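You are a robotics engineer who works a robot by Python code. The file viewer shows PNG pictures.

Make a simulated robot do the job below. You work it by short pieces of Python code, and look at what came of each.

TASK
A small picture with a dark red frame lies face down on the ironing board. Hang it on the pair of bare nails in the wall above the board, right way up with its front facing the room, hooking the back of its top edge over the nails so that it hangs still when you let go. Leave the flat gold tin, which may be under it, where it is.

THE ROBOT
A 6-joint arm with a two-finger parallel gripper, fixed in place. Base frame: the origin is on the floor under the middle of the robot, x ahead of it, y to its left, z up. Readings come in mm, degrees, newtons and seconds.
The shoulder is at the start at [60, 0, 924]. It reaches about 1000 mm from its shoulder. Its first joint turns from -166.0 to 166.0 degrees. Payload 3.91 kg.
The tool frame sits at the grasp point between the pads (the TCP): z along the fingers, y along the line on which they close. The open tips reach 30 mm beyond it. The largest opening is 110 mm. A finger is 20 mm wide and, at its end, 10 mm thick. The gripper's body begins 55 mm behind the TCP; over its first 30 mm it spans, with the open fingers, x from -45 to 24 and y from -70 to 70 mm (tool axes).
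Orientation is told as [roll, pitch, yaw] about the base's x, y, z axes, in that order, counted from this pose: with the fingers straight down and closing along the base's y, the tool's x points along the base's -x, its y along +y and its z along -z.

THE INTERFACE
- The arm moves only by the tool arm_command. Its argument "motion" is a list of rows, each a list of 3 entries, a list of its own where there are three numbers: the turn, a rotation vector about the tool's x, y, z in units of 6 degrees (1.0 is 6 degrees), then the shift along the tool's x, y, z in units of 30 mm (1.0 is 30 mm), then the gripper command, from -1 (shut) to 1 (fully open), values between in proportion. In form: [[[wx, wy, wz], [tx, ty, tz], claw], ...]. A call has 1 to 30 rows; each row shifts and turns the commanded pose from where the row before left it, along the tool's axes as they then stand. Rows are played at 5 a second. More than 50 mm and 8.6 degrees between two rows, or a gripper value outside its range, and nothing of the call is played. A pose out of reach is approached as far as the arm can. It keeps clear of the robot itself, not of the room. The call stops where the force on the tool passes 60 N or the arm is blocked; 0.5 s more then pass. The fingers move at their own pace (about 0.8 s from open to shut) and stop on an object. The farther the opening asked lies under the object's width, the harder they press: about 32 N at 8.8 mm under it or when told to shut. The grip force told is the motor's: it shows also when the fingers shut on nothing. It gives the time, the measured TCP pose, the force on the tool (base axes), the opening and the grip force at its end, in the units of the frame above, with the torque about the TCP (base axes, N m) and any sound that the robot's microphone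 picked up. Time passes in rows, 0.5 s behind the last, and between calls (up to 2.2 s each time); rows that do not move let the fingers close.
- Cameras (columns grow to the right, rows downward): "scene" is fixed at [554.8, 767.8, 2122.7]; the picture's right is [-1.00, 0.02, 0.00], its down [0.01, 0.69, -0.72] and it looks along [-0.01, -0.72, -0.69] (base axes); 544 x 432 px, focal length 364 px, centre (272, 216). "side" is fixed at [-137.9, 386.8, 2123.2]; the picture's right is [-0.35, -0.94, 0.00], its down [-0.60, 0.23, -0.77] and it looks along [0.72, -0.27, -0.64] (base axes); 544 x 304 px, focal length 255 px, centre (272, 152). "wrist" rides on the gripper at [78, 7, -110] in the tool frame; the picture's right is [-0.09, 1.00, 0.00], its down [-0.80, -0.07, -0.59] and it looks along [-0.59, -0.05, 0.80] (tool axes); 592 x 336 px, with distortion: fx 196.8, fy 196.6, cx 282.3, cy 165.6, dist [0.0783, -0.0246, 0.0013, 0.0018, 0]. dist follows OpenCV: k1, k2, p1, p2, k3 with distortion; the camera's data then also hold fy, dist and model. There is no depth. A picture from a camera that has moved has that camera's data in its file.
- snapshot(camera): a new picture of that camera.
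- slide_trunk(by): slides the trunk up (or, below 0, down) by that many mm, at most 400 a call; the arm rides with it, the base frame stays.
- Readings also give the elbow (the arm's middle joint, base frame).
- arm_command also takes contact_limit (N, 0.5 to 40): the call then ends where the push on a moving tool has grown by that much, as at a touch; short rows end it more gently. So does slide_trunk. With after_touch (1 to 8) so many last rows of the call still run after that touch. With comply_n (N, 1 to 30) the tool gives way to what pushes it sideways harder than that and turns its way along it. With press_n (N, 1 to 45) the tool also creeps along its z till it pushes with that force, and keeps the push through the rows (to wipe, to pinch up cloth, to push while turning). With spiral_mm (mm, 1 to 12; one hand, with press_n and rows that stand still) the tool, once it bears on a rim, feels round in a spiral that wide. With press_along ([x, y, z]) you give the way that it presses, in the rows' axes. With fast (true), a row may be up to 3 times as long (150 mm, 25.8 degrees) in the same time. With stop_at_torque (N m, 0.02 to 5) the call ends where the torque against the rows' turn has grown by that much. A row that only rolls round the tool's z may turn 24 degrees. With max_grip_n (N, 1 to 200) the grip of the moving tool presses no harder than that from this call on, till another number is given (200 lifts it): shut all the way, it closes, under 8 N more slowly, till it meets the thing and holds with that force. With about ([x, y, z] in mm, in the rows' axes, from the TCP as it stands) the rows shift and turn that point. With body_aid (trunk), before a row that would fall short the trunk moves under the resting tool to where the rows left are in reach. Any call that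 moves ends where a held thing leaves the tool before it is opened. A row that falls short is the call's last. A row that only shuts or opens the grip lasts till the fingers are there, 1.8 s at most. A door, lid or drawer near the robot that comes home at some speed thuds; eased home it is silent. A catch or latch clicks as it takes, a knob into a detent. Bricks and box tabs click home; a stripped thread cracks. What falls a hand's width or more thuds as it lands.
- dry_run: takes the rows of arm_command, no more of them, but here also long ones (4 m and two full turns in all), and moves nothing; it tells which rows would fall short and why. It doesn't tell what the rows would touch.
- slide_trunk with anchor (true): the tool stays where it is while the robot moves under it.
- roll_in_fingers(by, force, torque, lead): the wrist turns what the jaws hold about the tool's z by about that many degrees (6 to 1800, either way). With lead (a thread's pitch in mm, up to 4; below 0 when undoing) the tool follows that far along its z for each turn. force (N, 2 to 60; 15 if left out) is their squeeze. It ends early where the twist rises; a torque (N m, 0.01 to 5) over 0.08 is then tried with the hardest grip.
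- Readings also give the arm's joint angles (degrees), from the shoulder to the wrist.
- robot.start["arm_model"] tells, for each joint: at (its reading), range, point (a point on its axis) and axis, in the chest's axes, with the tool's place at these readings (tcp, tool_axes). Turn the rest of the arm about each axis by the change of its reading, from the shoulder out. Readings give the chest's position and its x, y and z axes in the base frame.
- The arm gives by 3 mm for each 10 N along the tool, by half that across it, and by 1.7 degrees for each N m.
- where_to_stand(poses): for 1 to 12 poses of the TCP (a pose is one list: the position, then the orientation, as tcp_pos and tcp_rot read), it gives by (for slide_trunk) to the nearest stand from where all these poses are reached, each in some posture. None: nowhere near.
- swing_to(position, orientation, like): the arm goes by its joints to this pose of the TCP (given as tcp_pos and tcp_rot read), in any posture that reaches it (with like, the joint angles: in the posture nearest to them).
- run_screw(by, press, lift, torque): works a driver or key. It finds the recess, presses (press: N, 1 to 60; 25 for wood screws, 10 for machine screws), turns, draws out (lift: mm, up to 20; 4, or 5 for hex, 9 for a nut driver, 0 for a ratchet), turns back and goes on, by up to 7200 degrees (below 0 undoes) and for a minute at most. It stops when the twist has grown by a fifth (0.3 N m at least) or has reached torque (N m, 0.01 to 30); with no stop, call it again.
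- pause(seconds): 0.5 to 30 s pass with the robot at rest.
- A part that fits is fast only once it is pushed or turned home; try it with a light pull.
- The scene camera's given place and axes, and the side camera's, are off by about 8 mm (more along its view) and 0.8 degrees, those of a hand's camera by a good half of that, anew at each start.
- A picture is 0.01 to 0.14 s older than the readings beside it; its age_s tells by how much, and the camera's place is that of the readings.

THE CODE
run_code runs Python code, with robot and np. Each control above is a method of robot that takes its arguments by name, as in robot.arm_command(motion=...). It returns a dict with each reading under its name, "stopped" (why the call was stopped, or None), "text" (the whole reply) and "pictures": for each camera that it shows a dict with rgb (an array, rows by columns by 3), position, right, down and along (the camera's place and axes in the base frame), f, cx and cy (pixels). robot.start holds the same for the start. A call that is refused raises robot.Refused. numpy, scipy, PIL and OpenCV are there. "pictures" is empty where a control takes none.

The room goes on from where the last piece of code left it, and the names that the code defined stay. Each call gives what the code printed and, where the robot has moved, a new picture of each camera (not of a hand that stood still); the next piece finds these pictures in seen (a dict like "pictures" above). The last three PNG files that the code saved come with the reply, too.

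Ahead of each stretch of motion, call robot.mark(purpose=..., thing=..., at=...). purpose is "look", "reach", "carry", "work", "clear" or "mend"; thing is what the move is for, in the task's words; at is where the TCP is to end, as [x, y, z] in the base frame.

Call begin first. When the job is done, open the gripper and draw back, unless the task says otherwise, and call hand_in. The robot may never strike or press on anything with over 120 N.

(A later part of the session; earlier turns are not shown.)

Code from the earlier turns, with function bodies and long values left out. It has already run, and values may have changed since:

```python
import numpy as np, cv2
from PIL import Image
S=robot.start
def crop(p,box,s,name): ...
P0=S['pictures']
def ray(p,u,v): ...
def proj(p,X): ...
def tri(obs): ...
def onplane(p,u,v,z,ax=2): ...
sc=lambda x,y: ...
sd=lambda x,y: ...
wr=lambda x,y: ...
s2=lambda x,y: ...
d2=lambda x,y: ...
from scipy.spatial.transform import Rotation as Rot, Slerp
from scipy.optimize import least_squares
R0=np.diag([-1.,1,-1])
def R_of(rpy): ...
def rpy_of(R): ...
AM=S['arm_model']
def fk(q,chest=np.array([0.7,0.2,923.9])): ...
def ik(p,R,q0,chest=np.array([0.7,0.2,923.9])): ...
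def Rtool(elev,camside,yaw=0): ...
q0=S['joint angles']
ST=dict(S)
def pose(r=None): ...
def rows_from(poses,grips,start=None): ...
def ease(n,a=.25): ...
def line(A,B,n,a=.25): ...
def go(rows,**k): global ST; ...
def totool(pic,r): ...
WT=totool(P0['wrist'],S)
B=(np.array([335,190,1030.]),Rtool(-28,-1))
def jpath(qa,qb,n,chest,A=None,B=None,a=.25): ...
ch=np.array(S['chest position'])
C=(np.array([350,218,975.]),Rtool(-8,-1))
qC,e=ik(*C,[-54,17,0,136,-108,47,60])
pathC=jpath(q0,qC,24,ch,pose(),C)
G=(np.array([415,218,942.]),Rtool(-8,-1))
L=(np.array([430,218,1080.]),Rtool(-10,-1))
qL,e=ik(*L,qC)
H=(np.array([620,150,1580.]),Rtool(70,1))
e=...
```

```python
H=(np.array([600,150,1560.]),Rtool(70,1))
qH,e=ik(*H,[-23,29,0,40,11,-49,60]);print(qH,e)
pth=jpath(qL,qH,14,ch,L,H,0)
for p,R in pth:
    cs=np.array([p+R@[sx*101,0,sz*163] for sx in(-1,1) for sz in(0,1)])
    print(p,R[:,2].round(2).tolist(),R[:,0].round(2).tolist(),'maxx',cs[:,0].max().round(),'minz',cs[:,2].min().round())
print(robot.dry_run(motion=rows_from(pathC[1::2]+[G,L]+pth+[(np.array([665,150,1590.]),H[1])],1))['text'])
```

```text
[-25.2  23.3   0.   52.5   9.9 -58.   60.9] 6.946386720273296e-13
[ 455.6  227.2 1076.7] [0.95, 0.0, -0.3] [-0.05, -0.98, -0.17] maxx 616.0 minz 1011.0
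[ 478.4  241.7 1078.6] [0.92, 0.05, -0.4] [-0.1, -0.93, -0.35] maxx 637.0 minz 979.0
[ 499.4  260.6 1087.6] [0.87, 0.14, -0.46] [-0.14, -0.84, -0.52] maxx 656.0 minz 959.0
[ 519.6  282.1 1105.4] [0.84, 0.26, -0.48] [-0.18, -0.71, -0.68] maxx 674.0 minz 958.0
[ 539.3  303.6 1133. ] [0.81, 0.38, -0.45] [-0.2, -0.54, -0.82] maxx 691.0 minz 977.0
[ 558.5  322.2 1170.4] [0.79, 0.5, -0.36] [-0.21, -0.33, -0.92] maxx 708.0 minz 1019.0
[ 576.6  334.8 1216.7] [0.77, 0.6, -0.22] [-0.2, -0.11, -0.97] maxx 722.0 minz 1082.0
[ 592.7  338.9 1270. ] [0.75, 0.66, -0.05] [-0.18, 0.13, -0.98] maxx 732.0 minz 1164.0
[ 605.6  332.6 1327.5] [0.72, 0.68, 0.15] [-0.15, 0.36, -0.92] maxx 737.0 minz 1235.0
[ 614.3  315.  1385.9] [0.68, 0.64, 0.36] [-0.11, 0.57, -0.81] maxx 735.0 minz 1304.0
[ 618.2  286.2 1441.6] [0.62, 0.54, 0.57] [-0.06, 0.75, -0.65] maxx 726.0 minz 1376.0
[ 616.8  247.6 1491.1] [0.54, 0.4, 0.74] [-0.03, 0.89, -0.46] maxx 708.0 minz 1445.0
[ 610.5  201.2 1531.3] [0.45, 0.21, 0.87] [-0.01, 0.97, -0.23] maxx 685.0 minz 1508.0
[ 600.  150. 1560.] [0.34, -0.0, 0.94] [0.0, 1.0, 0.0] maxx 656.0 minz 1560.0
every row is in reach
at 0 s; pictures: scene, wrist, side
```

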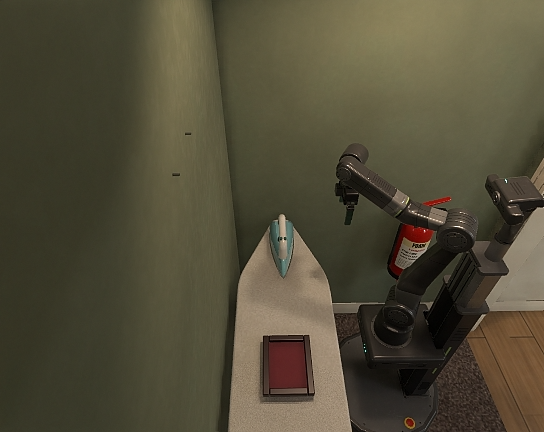

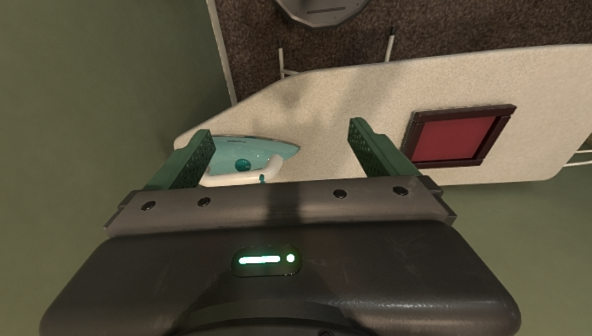

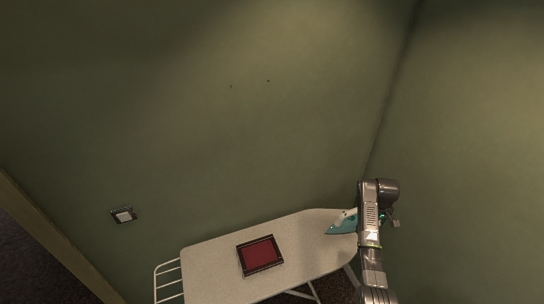

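```python
robot.mark(purpose="reach",thing="picture",at=C[0].tolist())
rows=rows_from(pathC,1)
print(max(np.linalg.norm(r[0]) for r in rows)*6,max(np.linalg.norm(r[1]) for r in rows)*30)
r1=go(rows);P1=r1['pictures'];print(P1.keys())
```

```text
10.156645595968314 44.58296223697177
Traceback (most recent call last):
  File "code8", line 5, in <module>
    r1=go(rows);P1=r1['pictures'];print(P1.keys())
  File "code5", line 18, in go
    ST=robot.arm_command(motion=rows,**k);print(ST['text']);return ST
Refused: row 13 steps farther than a row can; nothing moved
at 0 s; pictures: scene, wrist, side
```

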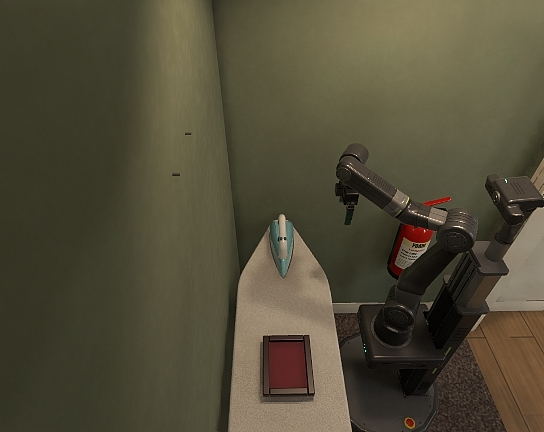

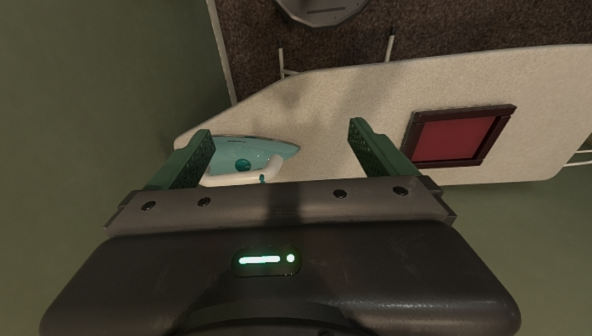

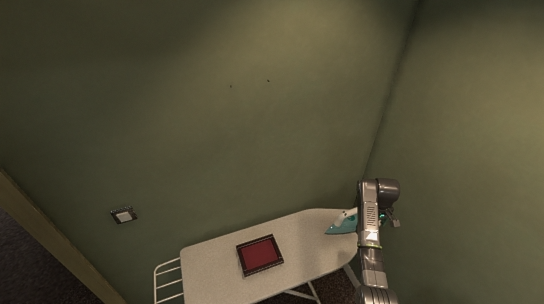

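```python
pathC=jpath(q0,qC,30,ch,pose(),C)
rows=rows_from(pathC,1)
print(max(np.linalg.norm(r[0]) for r in rows)*6,max(np.linalg.norm(r[1]) for r in rows)*30)
robot.mark(purpose="reach",thing="picture",at=C[0].tolist())
r1=go(rows);P1=r1['pictures'];print(P1.keys())
```

```text
8.148570815585206 36.053569166510485
clock: 6.5
tcp_pos: [351.3, 217.9, 973.8]
tcp_rot: [-82.3, 0.0, 89.8]
wrist_force: [0.7, -0.8, -0.6]
wrist_torque: [0.0, 0.01, 0.0]
finger_gap: 110.1
finger_force: 0.0
joint angles: [-61.4, 21.9, 0.0, 140.2, -115.1, 74.2, 73.8]
elbow: [117.5, 101.6, 1341.8]
joints allow a turn about the tool's z of: [90.0, -240.0]
trunk travel left (down, up): [-339.0, 201.0]
chest position: [-0.0, 0.7, 923.3]
chest axes: [[1.0, 0.0, 0.0001], [0.0, 1.0, -0.0007], [-0.0001, 0.0007, 1.0]]
dict_keys([])
at 6 s; pictures: scene, wrist, side
```

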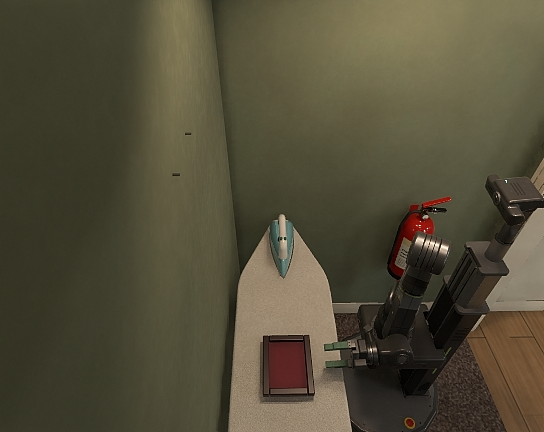

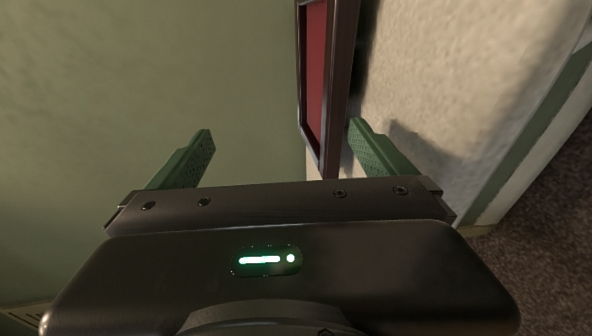

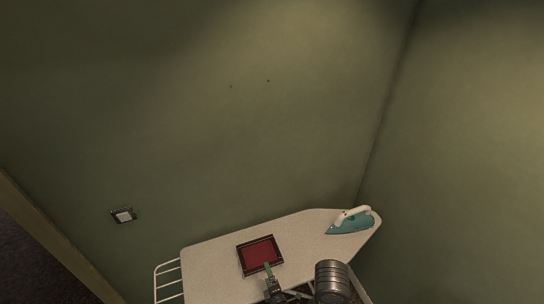

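```python
P1=dict(seen)
print({k:v for k,v in P1['wrist'].items() if k!='rgb'})
def cropg(p,box,s,name,g=.6,pts=None,lines=None):
    a=(255*(p['rgb']/255.)**g).astype(np.uint8)
    im=Image.fromarray(a).crop(box);im=np.array(im.resize((im.width*s,im.height*s),Image.BICUBIC))
    cv=lambda X:((proj(p,X)+.5-np.array(box[:2]))*s)
    if pts is not None:
        for u,v in cv(pts): cv2.circle(im,(int(u),int(v)),3,(0,255,255),1)
    if lines is not None:
        for A,B in lines:
            X=np.linspace(A,B,20);X=X[(X-p['position'])@p['along']>.45*np.linalg.norm(X-p['position'],axis=1)]
            if len(X)>1: cv2.polylines(im,[np.round(cv(X)).astype(np.int32)],False,(0,255,255),1)
    Image.fromarray(im).save(name)
cropg(P1['wrist'],(280,0,440,190),6,'a.png',pts=[[581,316,904],[418,317,905],[417,115,905],[578,116,905]])
p,R=pose()
tips=[p+R@[x,y,30] for x in(-10,10) for y in(-55,55,-63,63)]
cropg(P1['scene'],(250,320,420,410),7,'b.png',pts=tips)
cropg(P1['side'],(225,225,320,304),10,'c.png',pts=tips)
```

```text
{'position': array([241.1, 139.1, 982.3]), 'right': array([-0.1,  0.1, -1. ]), 'down': array([-0.6,  0.8,  0.1]), 'along': array([ 0.8,  0.6, -0.1]), 'f': 196.8, 'cx': 282.3, 'cy': 165.6, 'fy': 196.6, 'dist': array([ 0.1, -0. ,  0. ,  0. ,  0. ]), 'model': 'radial', 'age_s': 0.02}
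at 6 s; pictures: a.png, b.png, c.png
```

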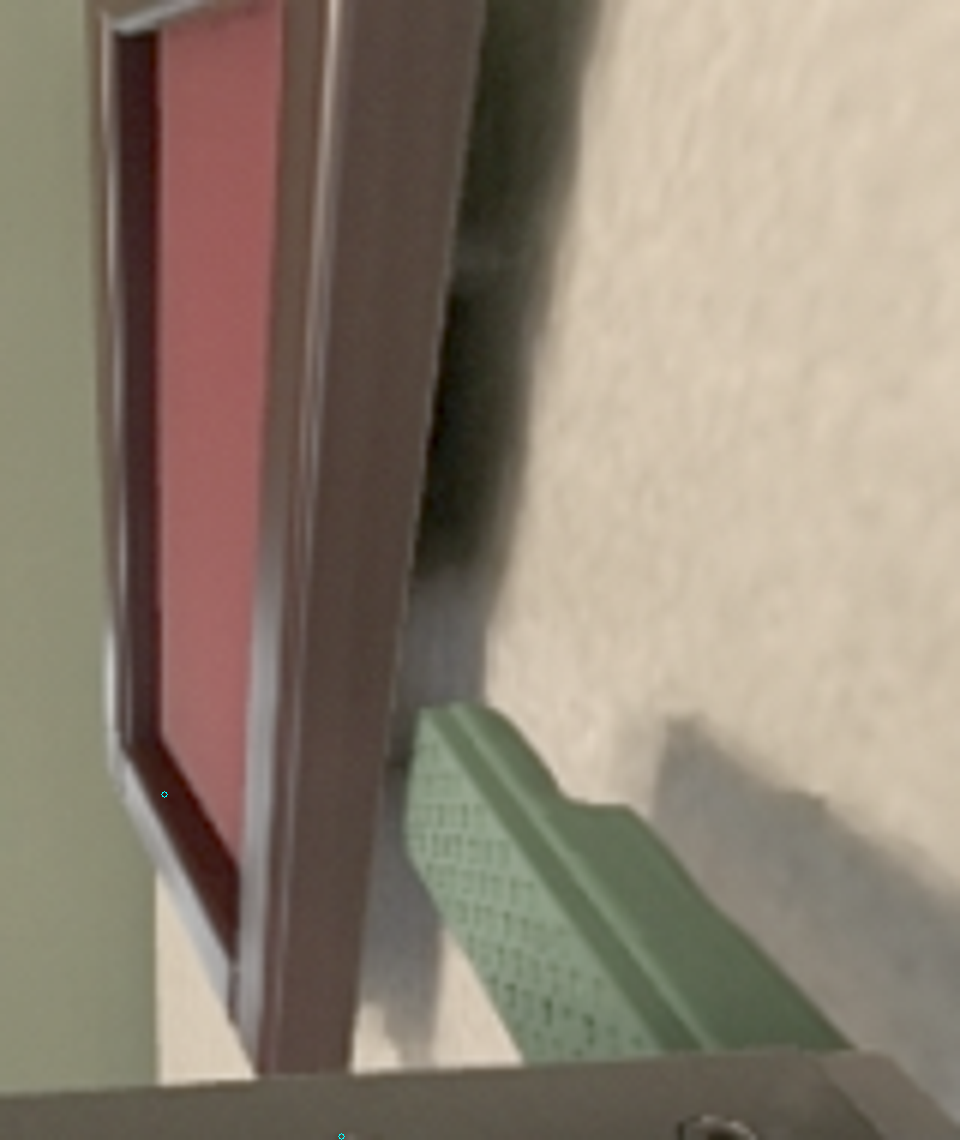

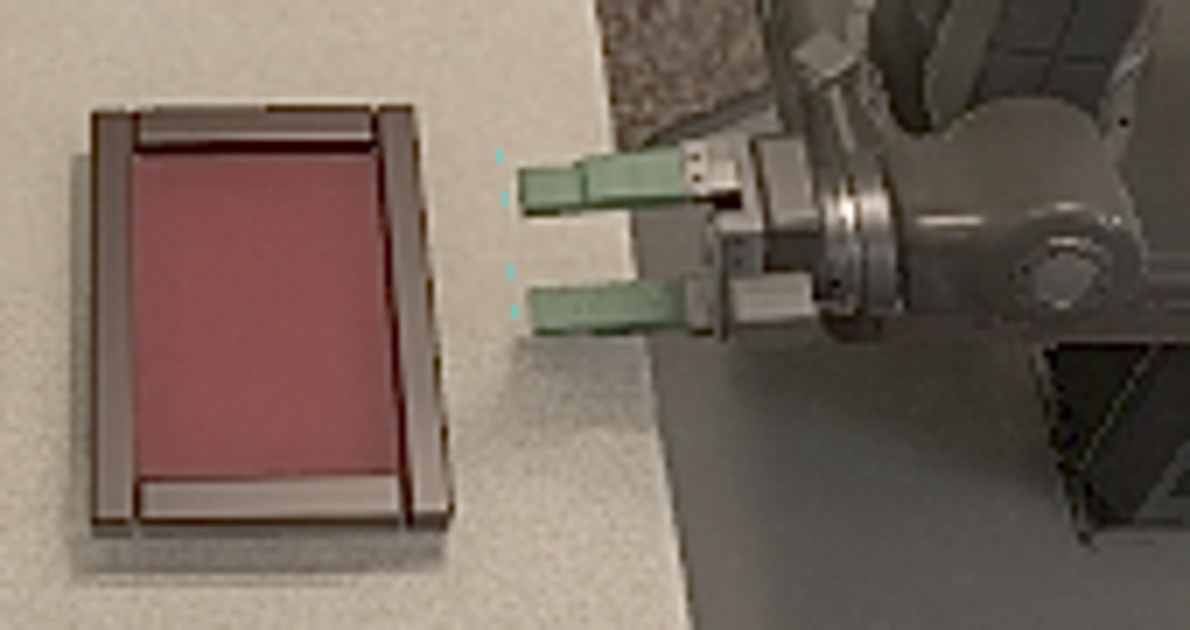

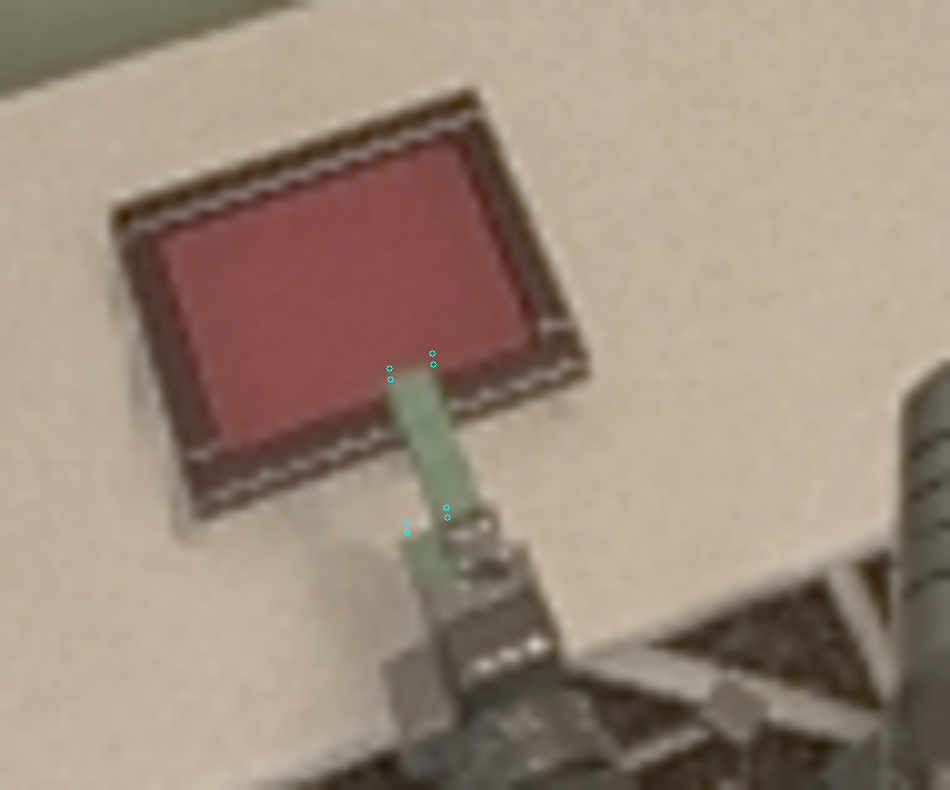

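```python
cropg(P1['wrist'],(400,0,592,240),5,'a.png',g=.8)
a=Image.fromarray((255*(P1['wrist']['rgb']/255.)**.6).astype(np.uint8));b=Image.fromarray((255*(P0['wrist']['rgb']/255.)**.6).astype(np.uint8))
im=Image.new('RGB',(1400,840));im.paste(a.crop((175,110,225,170)).resize((700,840),Image.BICUBIC),(0,0));im.paste(b.crop((340,110,390,170)).resize((700,840),Image.BICUBIC),(700,0));im.save('b.png')
cropg(P0['wrist'],(390,90,530,180),9,'c.png')
```

```text
at 6 s; pictures: a.png, b.png, c.png
```

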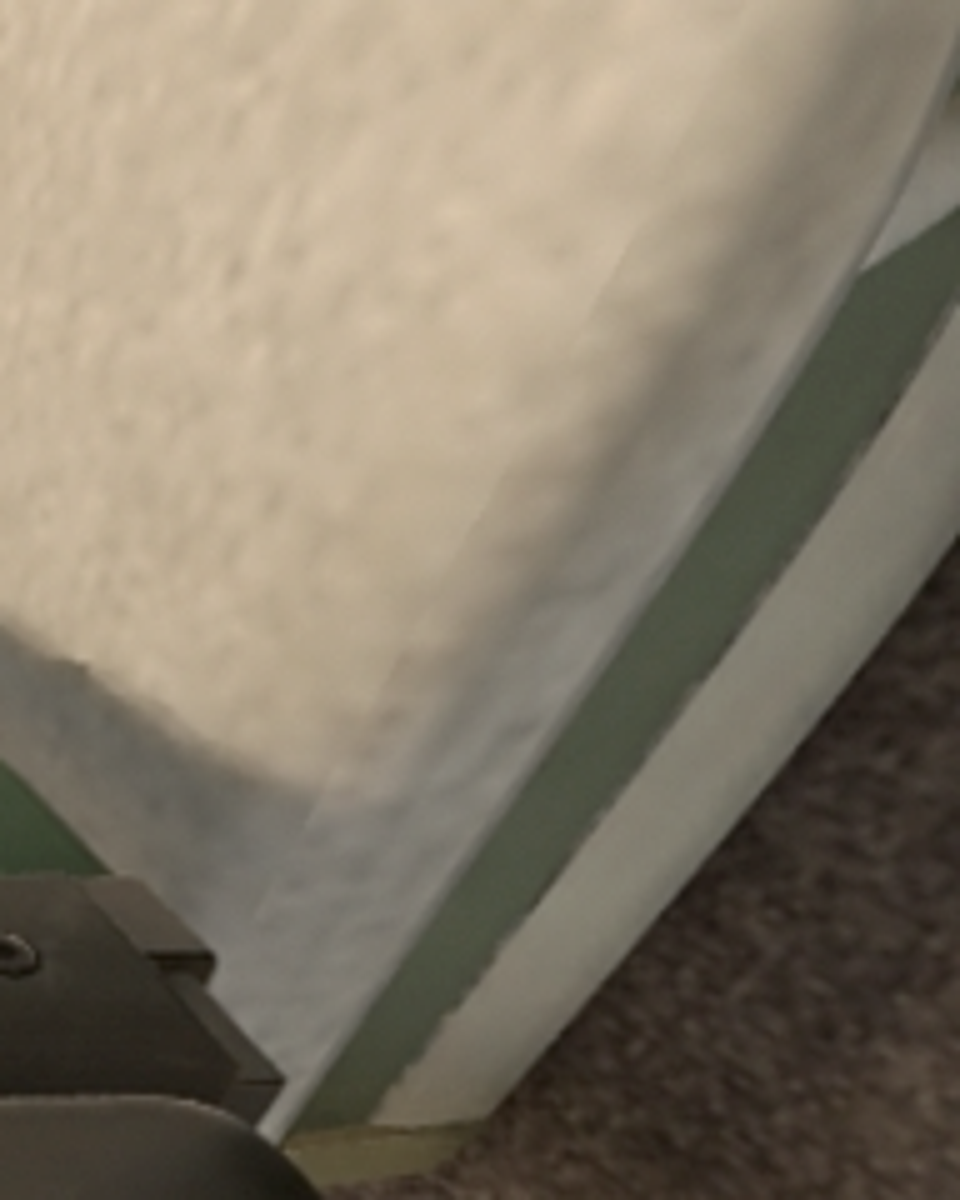

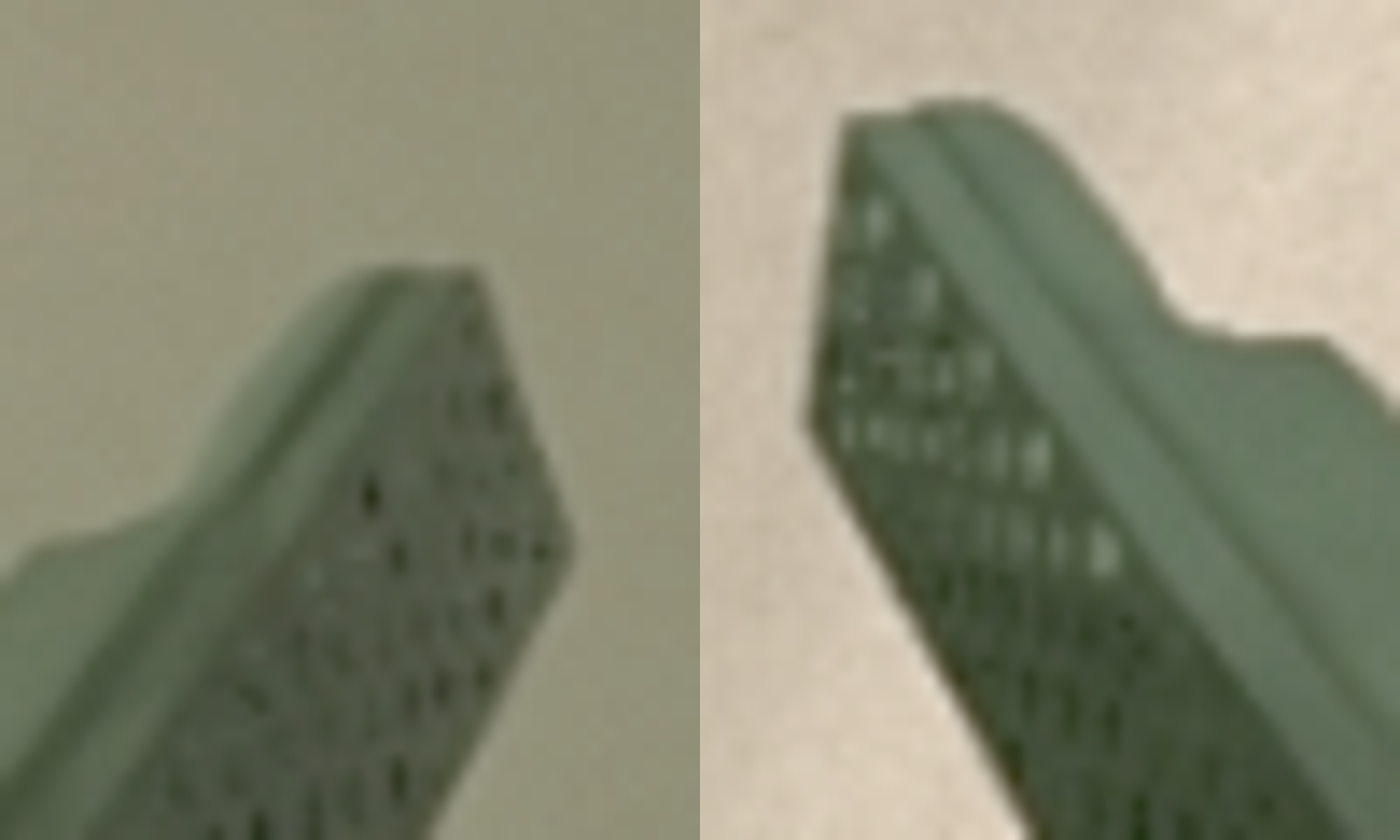

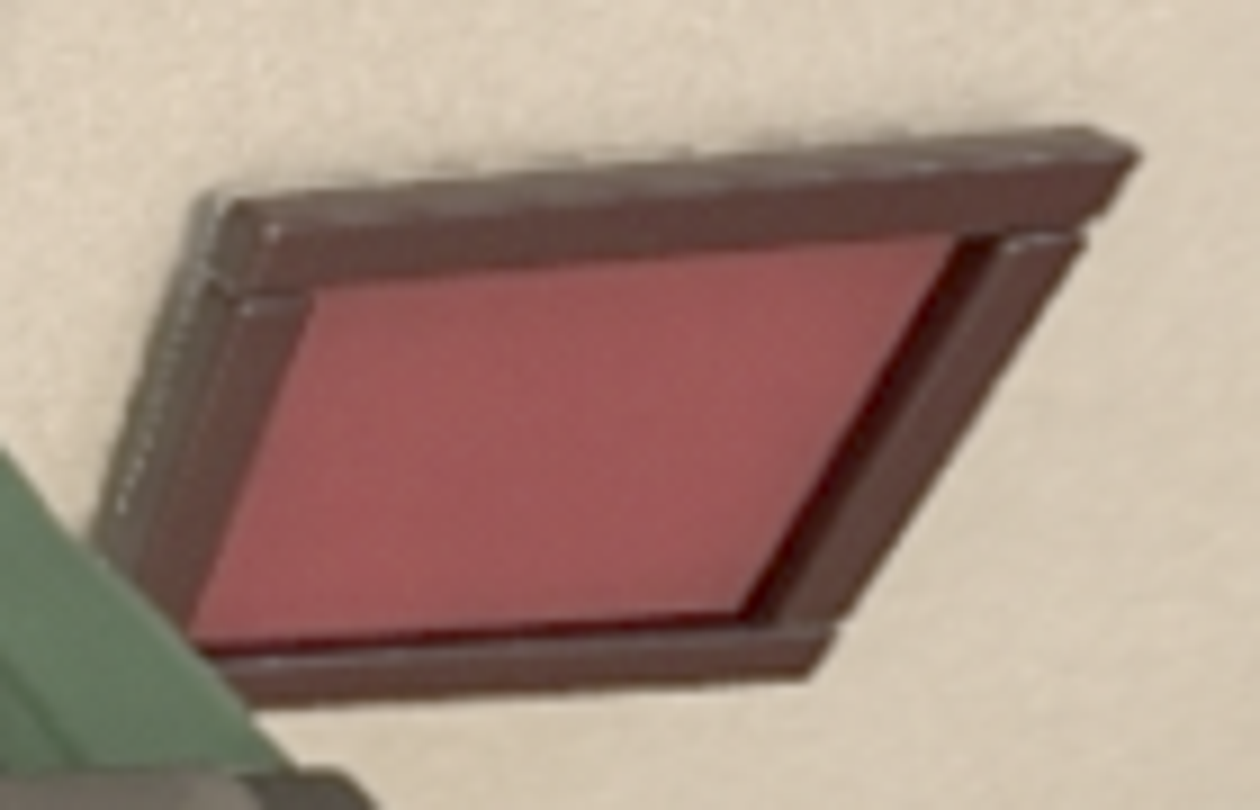

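```python
PAR={}  # name:(init,sigma)
def addp(n,v,s): PAR[n]=(np.atleast_1d(np.array(v,float)),np.broadcast_to(np.array(s,float),np.atleast_1d(v).shape))
addp('scene',np.zeros(6),[8,8,12,.8,.8,.8]);addp('side',np.zeros(6),[8,8,12,.8,.8,.8]);addp('wrist',np.zeros(6),[4.5,4.5,7,.45,.45,.45])
addp('fs',[1,1,1],.004)
addp('pic',[495,218,915,0],[50,50,50,10]);addp('dim',[163,202,18,22,13],[20,20,5,10,10])
addp('tip',[9.5,30],[.7,1.]);addp('board',[303,684,875,0],[30,30,50,2]);addp('iron',[498,-164,877],100)
addp('nail',[731,14,78,223,1711],[40,5,40,40,40])
def cam(pic,name,V):
    d=dict(pic);c=V[name];M=np.stack([pic['right'],pic['down'],pic['along']],1)
    M=Rot.from_matrix(M).as_matrix()
    d['position']=np.array(pic['position'])+M@c[:3];M=M@Rot.from_rotvec(c[3:],degrees=True).as_matrix()
    d['right'],d['down'],d['along']=M.T
    k=V['fs'][['scene','side','wrist'].index(name)];d['f']=pic['f']*k
    if 'fy' in d: d['fy']=pic['fy']*k
    return d
def pp(V,sx,sy,inner=0,dz=0):
    Hh,W,b,T,D=V['dim'];x,y,z,yaw=V['pic']
    return np.array([x,y,z])+Rot.from_euler('z',yaw,degrees=True).apply([sx*(Hh/2-inner*b),sy*(W/2-inner*b),-[0,T,D][dz]])
OBS=[]
def pt(PP,name,uv,f,s=.5): OBS.append((PP[name],name,np.array(uv,float),f,None,s))
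def ln(PP,name,uvs,f,g,s=.5):
    for uv in uvs: OBS.append((PP[name],name,np.array(uv,float),f,g,s))
def cc(x0,y0,s): return lambda x,y:(x0+x/s-.5,y0+y/s-.5)
def tl(r,sx,y,dz=0):
    p,R=pose(r);return lambda V:p+R@[sx*V['tip'][0],y,V['tip'][1]+dz]
Q=lambda *a:(lambda V:pp(V,*a))
# finger tips
c=cc(175,110,14);pt(P1,'wrist',c(478,266),tl(r1,1,-55),.3);pt(P1,'wrist',c(577,550),tl(r1,-1,-55),.3)
c=cc(290,110,14);pt(P1,'wrist',c(843,117),tl(r1,1,55),.3);pt(P1,'wrist',c(806,425),tl(r1,-1,55),.3)
c=cc(250,320,7);pt(P1,'scene',c(520,189),tl(r1,0,-61));pt(P1,'scene',c(529,308),tl(r1,0,55))
c=cc(225,225,10);pt(P1,'side',c(407,374),tl(r1,0,-61));pt(P1,'side',c(402,538),tl(r1,-1,55))
c=cc(320,135,10);pt(P0,'scene',c(274,898),tl(S,0,60))
# picture scene
c=cc(240,310,8)
for uv,a in [((186,207),(1,-1)),((186,673),(1,1)),((599,663),(-1,1)),((555,202),(-1,-1)),((186,693),(1,1,0,1)),((593,685),(-1,1,0,1)),((236,243),(1,-1,1)),((510,240),(-1,-1,1)),((237,630),(1,1,1)),((543,621),(-1,1,1)),((235,258),(1,-1,1,2))]: pt(P0,'scene',c(*uv),Q(*a))
c=cc(220,220,10)
for uv,a in [((527,138),(1,-1)),((160,260),(1,1)),((247,573),(-1,1,0,1)),((638,428),(-1,-1,0,1)),((270,503),(-1,1,1)),((585,392),(-1,-1,1)),((208,290),(1,1,1,2)),((503,190),(1,-1,1,2))]: pt(P0,'side',c(*uv),Q(*a))
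c=cc(390,90,9)
for uv,a in [((1144,152),(-1,1)),((810,680),(1,1)),((1090,126),(-1,1,0,1)),((266,226),(-1,-1)),((228,200),(-1,-1,0,1)),((316,291),(-1,-1,1)),((735,609),(1,1,1,2)),((772,626),(1,1,1)),((1012,232),(-1,1,1))]: pt(P0,'wrist',c(*uv),Q(*a))
ln(P0,'wrist',[c(260,710),c(550,695)],Q(1,-1),Q(1,1))
ln(P0,'wrist',[c(200,642),c(500,624)],Q(1,-1,1,2),Q(1,1,1,2))
ln(P0,'wrist',[c(195,620),c(255,455)],Q(1,-1,1),Q(-1,-1,1))
c=cc(280,0,6)
ln(P1,'wrist',[c(486,10),c(447,300),c(410,610),c(352,1060)],Q(-1,-1,0,1),Q(-1,1,0,1))
ln(P1,'wrist',[c(334,30),c(320,300),c(312,450)],Q(-1,-1),Q(-1,1),1.)
ln(P1,'wrist',[c(84,30),c(95,400),c(105,730)],Q(1,-1),Q(1,1))
ln(P1,'wrist',[c(108,60),c(119,400),c(126,700)],Q(1,-1,1),Q(1,1,1),.7)
ln(P1,'wrist',[c(160,60),c(160,400)],Q(1,-1,1,2),Q(1,1,1,2))
ln(P1,'wrist',[c(283,30),c(268,400),c(243,840)],Q(-1,-1,1),Q(-1,1,1))
for uv,a in [((162,737),(1,1,1,2)),((113,32),(1,-1,1)),((235,965),(-1,1,1))]: pt(P1,'wrist',c(*uv),Q(*a),.8)
ln(P1,'wrist',[c(157,875),c(255,1065)],Q(1,1),Q(-1,1))
ln(P1,'wrist',[c(238,862)],Q(1,1,1,2),Q(-1,1,1,2))
def bd(i,y,dz=0): return lambda V:np.array([V['board'][i]-(y-200)*np.radians(V['board'][3]),y,V['board'][2]+dz])
ln(P1,'wrist',[c(157,890),c(160,1080)],lambda V:bd(1,0)(V)-[6,0,0],lambda V:bd(1,400)(V)-[6,0,0])
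ln(P0,'scene',[(236.5,300),(233.5,350),(229.5,400),(227.5,430)],bd(1,0,-6),bd(1,400,-6))
ln(P0,'scene',[(331.5,300),(339.5,350),(346.5,400),(351.5,430)],bd(0,0,-6),bd(0,400,-6))
pt(P0,'scene',(200+333/4-.5,190+352/4-.5),lambda V:V['iron'],.8);pt(P0,'side',(324.2,233),lambda V:V['iron'],.8);pt(P0,'wrist',(300,147.5),lambda V:V['iron'],.8)
def nl(i,t): return lambda V:np.array([V['nail'][0]-t*V['nail'][1],V['nail'][2+i],V['nail'][4]])
c=cc(160,120,14)
for uv,a in [((350,195),(0,0)),((436,195),(0,1)),((172,766),(1,0)),((280,766),(1,1))]: pt(P0,'scene',c(*uv),nl(*a),.3)
c=cc(220,68,16);pt(P0,'side',c(772,206),nl(0,.5),.3);pt(P0,'side',c(174,295),nl(1,.5),.3)
def unpack(x):
    V={};i=0
    for k,(v,s) in PAR.items(): V[k]=v+s*x[i:i+len(v)];i+=len(v)
    return V
def resid(V,split=False):
    out=[];cache={}
    for pic,name,uv,f,g,s in OBS:
        if id(pic) not in cache: cache[id(pic)]=cam(pic,name,V)
        cm=cache[id(pic)]
        if g is None: out.append((proj(cm,f(V))[0]-uv)/s)
        else:
            o,d=ray(cm,*uv);n=np.cross(f(V)-o,g(V)-o);out.append(np.array([n@d/np.linalg.norm(n)*cm['f']/s]))
    return out if split else np.concatenate(out)
def solve(show=True):
    n=sum(len(v) for v,s in PAR.values())
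    r=least_squares(lambda x:np.r_[resid(unpack(x)),x],np.zeros(n),loss='soft_l1',f_scale=2,diff_step=None)
    V=unpack(r.x);sd=np.sqrt(np.diag(np.linalg.inv(r.jac.T@r.jac)));i=0
    for k,(v,s) in PAR.items():
        if show: print(k,np.round(V[k],3 if k=='fs' else 2).tolist(),'+-',np.round(s*sd[i:i+len(v)],2).tolist())
        i+=len(v)
    print('rms',np.sqrt(np.mean(resid(V)**2)))
    for o,e in zip(OBS,resid(V,True)):
        if np.abs(e).max()>2: print('  out',o[1],o[2],e*o[5])
    return V
V=solve()
```

```text
scene [-0.62, 2.71, 2.25, 0.38, -0.25, 0.07] +- [5.93, 4.77, 5.68, 0.21, 0.25, 0.18]
side [1.45, -0.02, -0.9, 0.27, -0.11, -0.35] +- [6.34, 6.44, 6.24, 0.29, 0.29, 0.29]
wrist [1.95, 5.96, -0.78, -0.16, 0.52, -0.26] +- [0.36, 0.84, 0.9, 0.17, 0.1, 0.09]
fs [1.001, 1.0, 0.999] +- [0.0, 0.0, 0.0]
pic [501.22, 213.72, 916.11, 0.1] +- [1.16, 0.74, 0.41, 0.19]
dim [162.61, 201.67, 20.02, 18.39, 11.89] +- [0.81, 0.89, 0.42, 0.45, 0.54]
tip [9.48, 29.5] +- [0.14, 0.8]
board [310.41, 690.98, 877.09, -0.22] +- [1.56, 1.98, 1.34, 0.28]
iron [501.36, -161.31, 888.22] +- [2.85, 2.04, 4.48]
nail [733.55, 13.71, 80.01, 224.17, 1714.68] +- [4.06, 0.62, 5.02, 4.27, 4.22]
rms 0.6257507503134303
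  out wrist [510.6 103.5] [-1.3 -0.3]
at 6 s; pictures: none, as the robot has not moved
```

```python
D=(np.array([390,213.7,951.]),Rtool(-8,-1))
robot.mark(purpose="reach",thing="picture",at=[428,213.7,950.5])
r2=go(rows_from(line(pose(),D,6),1),contact_limit=8)
```

```text
clock: 9.4
tcp_pos: [389.6, 214.0, 952.4]
tcp_rot: [-81.8, -0.1, 90.0]
wrist_force: [-0.2, -0.3, -0.5]
wrist_torque: [0.02, 0.01, 0.0]
finger_gap: 110.1
finger_force: 0.0
joint angles: [-50.1, 27.4, 0.0, 138.2, -127.3, 72.9, 78.4]
elbow: [156.3, 118.2, 1329.5]
joints allow a turn about the tool's z of: [90.0, -250.0]
trunk travel left (down, up): [-339.0, 201.0]
chest position: [0.2, 0.7, 923.3]
chest axes: [[1.0, 0.0, -0.0001], [0.0, 1.0, -0.0007], [0.0001, 0.0007, 1.0]]
at 9 s; pictures: scene, wrist, side
```

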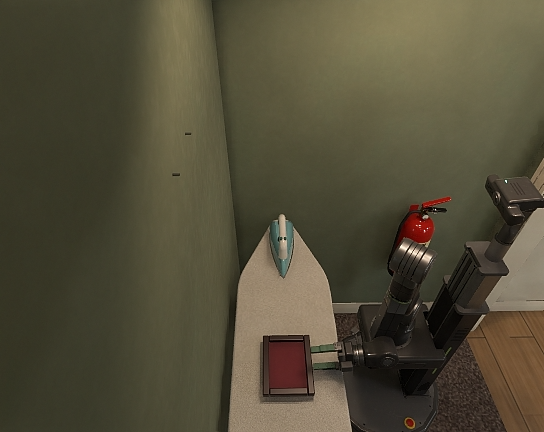

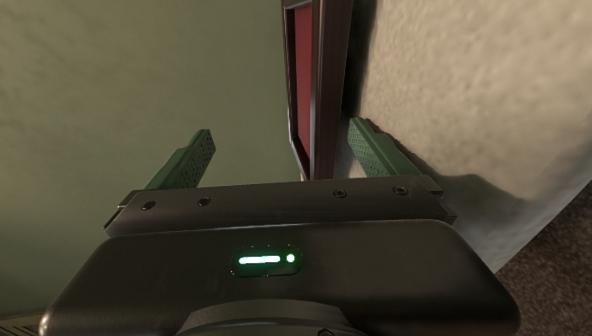

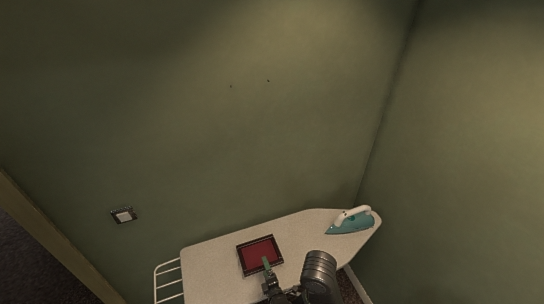

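```python
P2=dict(seen)
def piclines(f):
    L=[];cs=[(-1,-1),(-1,1),(1,1),(1,-1)]
    for i in range(4):
        a,b=cs[i],cs[(i+1)%4]
        L+=[(f(*a,0,0),f(*b,0,0)),(f(*a,0,1),f(*b,0,1)),(f(*a,1,0),f(*b,1,0))]
    return L
cropg(cam(P2['wrist'],'wrist',V),(260,0,480,230),5,'a.png',g=.5)
cropg(cam(P2['wrist'],'wrist',V),(260,0,480,230),5,'b.png',g=.5,lines=piclines(lambda *a:pp(V,*a)))
```

```text
at 9 s; pictures: a.png, b.png
```

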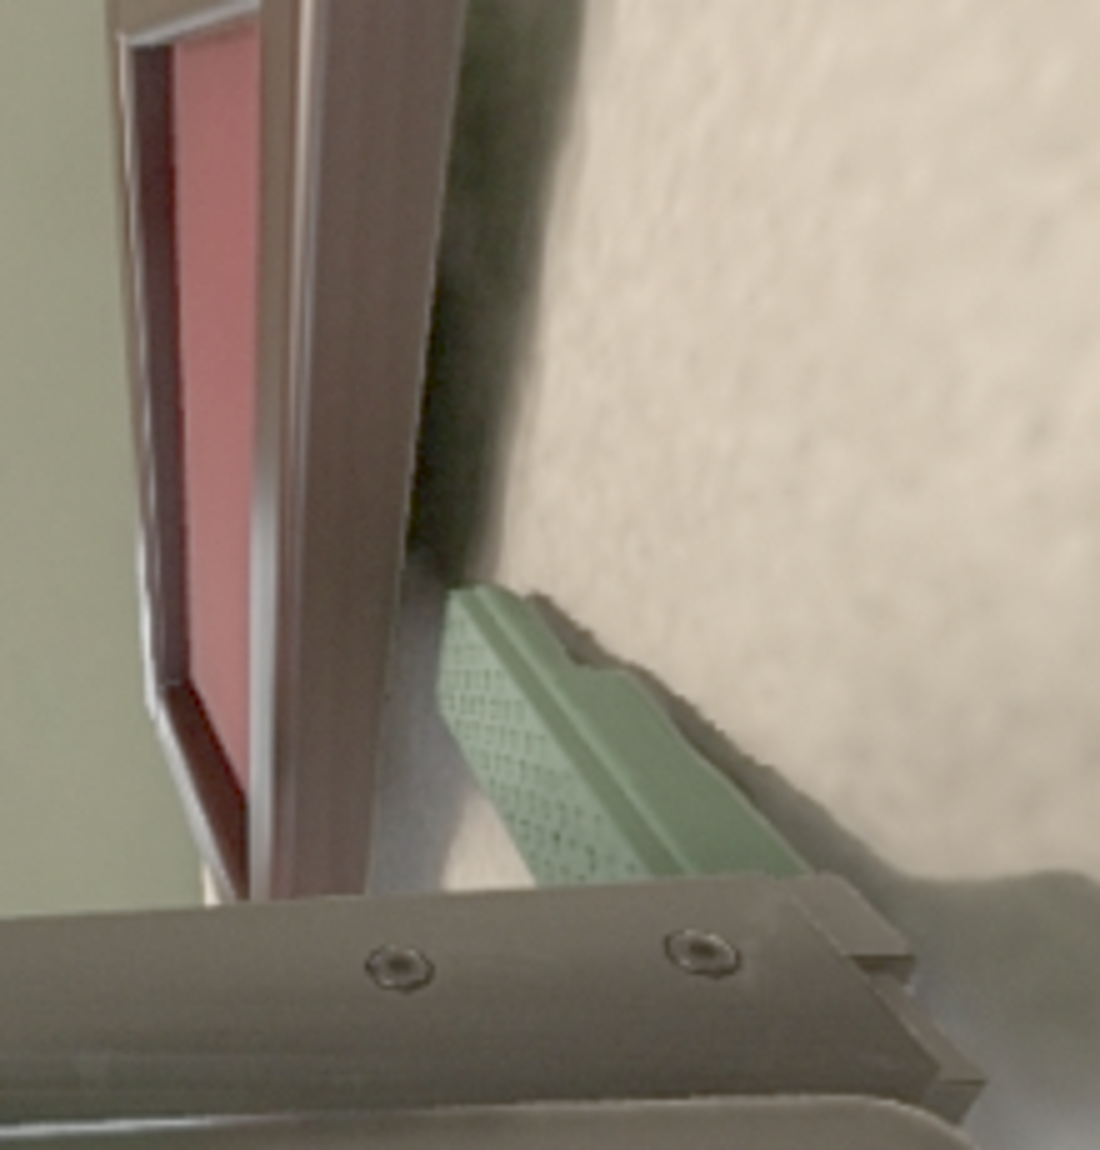

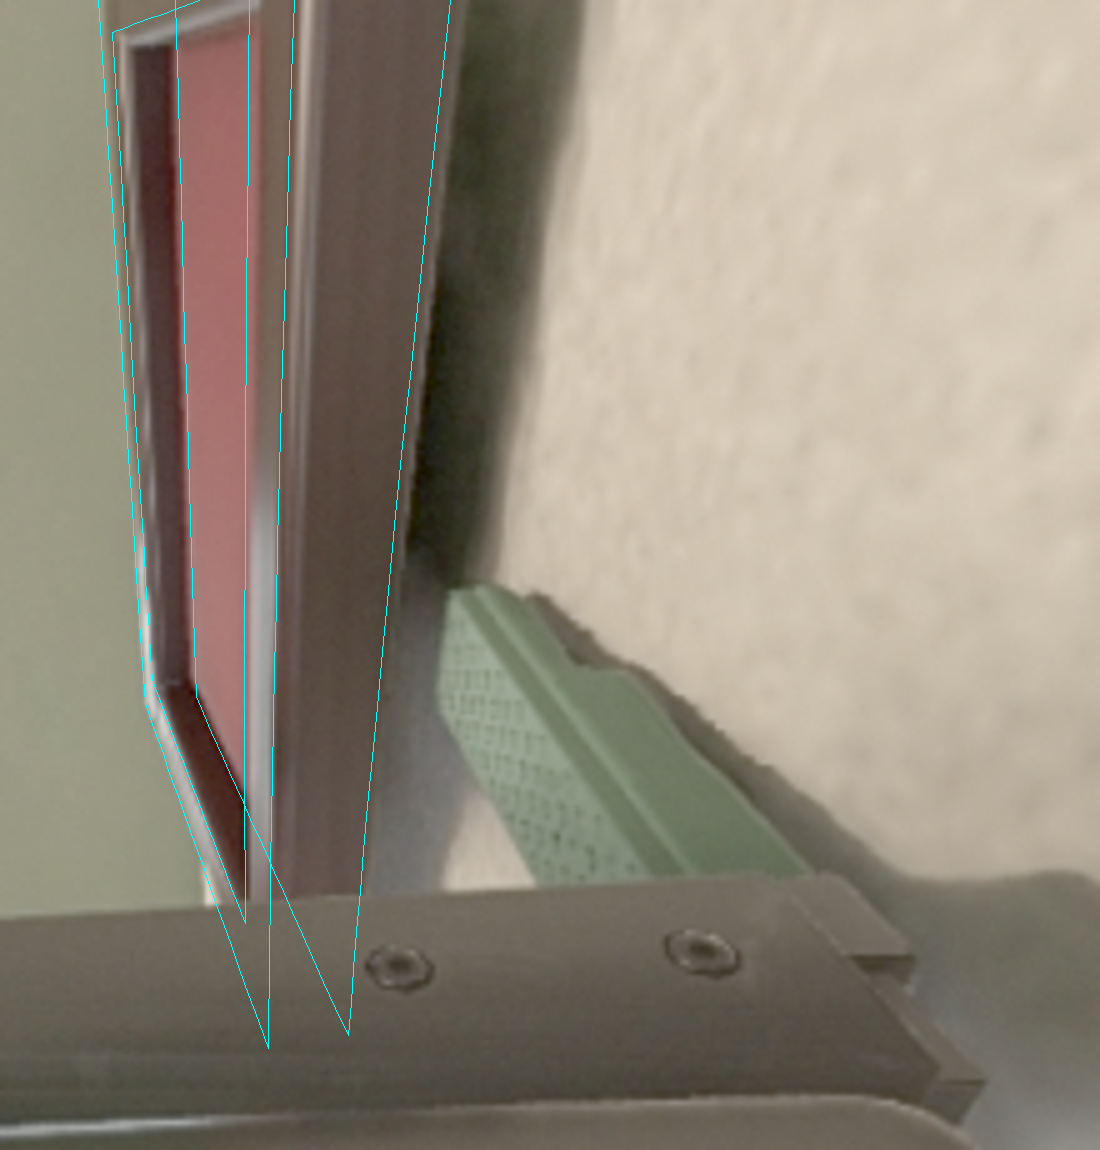

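```python
p,R=pose()
ps=[(p+d,R) for d in ([3,0,-1.3],[8,0,-2.2],[15,0,-2.2],[22,0,-2.2],[29,0,-2.2],[35,0,-2.2],[38.5,0,-2.2])]
robot.mark(purpose="reach",thing="picture",at=ps[-1][0].tolist())
r3=go(rows_from(ps,1),contact_limit=5)
```

```text
clock: 11.4
tcp_pos: [427.7, 212.9, 949.4]
tcp_rot: [-81.8, -0.1, 90.0]
wrist_force: [0.5, 0.3, 0.0]
wrist_torque: [-0.01, 0.01, -0.01]
finger_gap: 110.1
finger_force: 0.1
joint angles: [-42.5, 29.0, 0.0, 134.3, -134.6, 69.8, 78.0]
elbow: [181.0, 111.6, 1323.4]
joints allow a turn about the tool's z of: [90.0, -250.0]
trunk travel left (down, up): [-339.0, 201.0]
chest position: [0.4, 0.7, 923.3]
chest axes: [[1.0, 0.0, -0.0004], [0.0, 1.0, -0.0007], [0.0004, 0.0007, 1.0]]
at 11 s; pictures: scene, wrist, side
```

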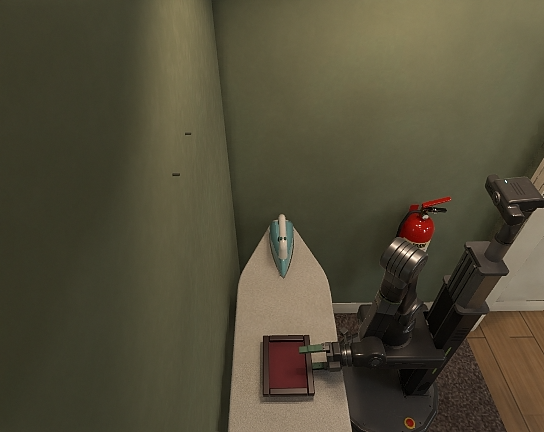

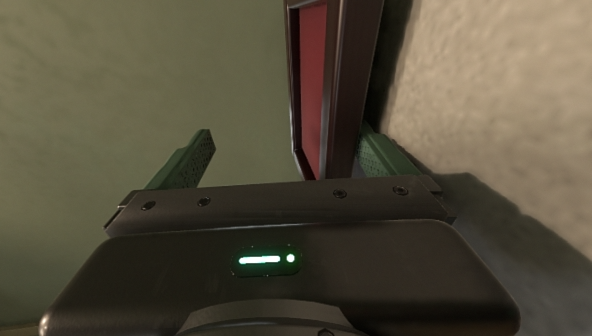

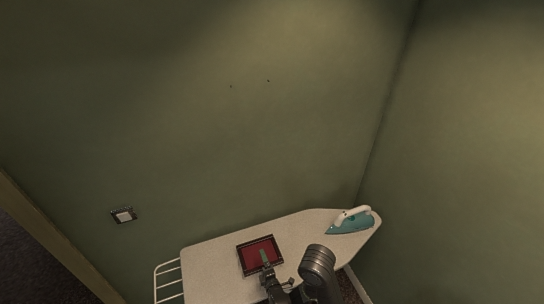

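```python
P3=dict(seen)
cropg(cam(P3['wrist'],'wrist',V),(260,0,480,230),5,'a.png',g=.5)
cropg(cam(P3['wrist'],'wrist',V),(260,0,480,230),5,'b.png',g=.5,lines=piclines(lambda *a:pp(V,*a)))
cropg(cam(P3['scene'],'scene',V),(250,320,420,410),7,'c.png',lines=piclines(lambda *a:pp(V,*a)))
```

```text
at 11 s; pictures: a.png, b.png, c.png
```

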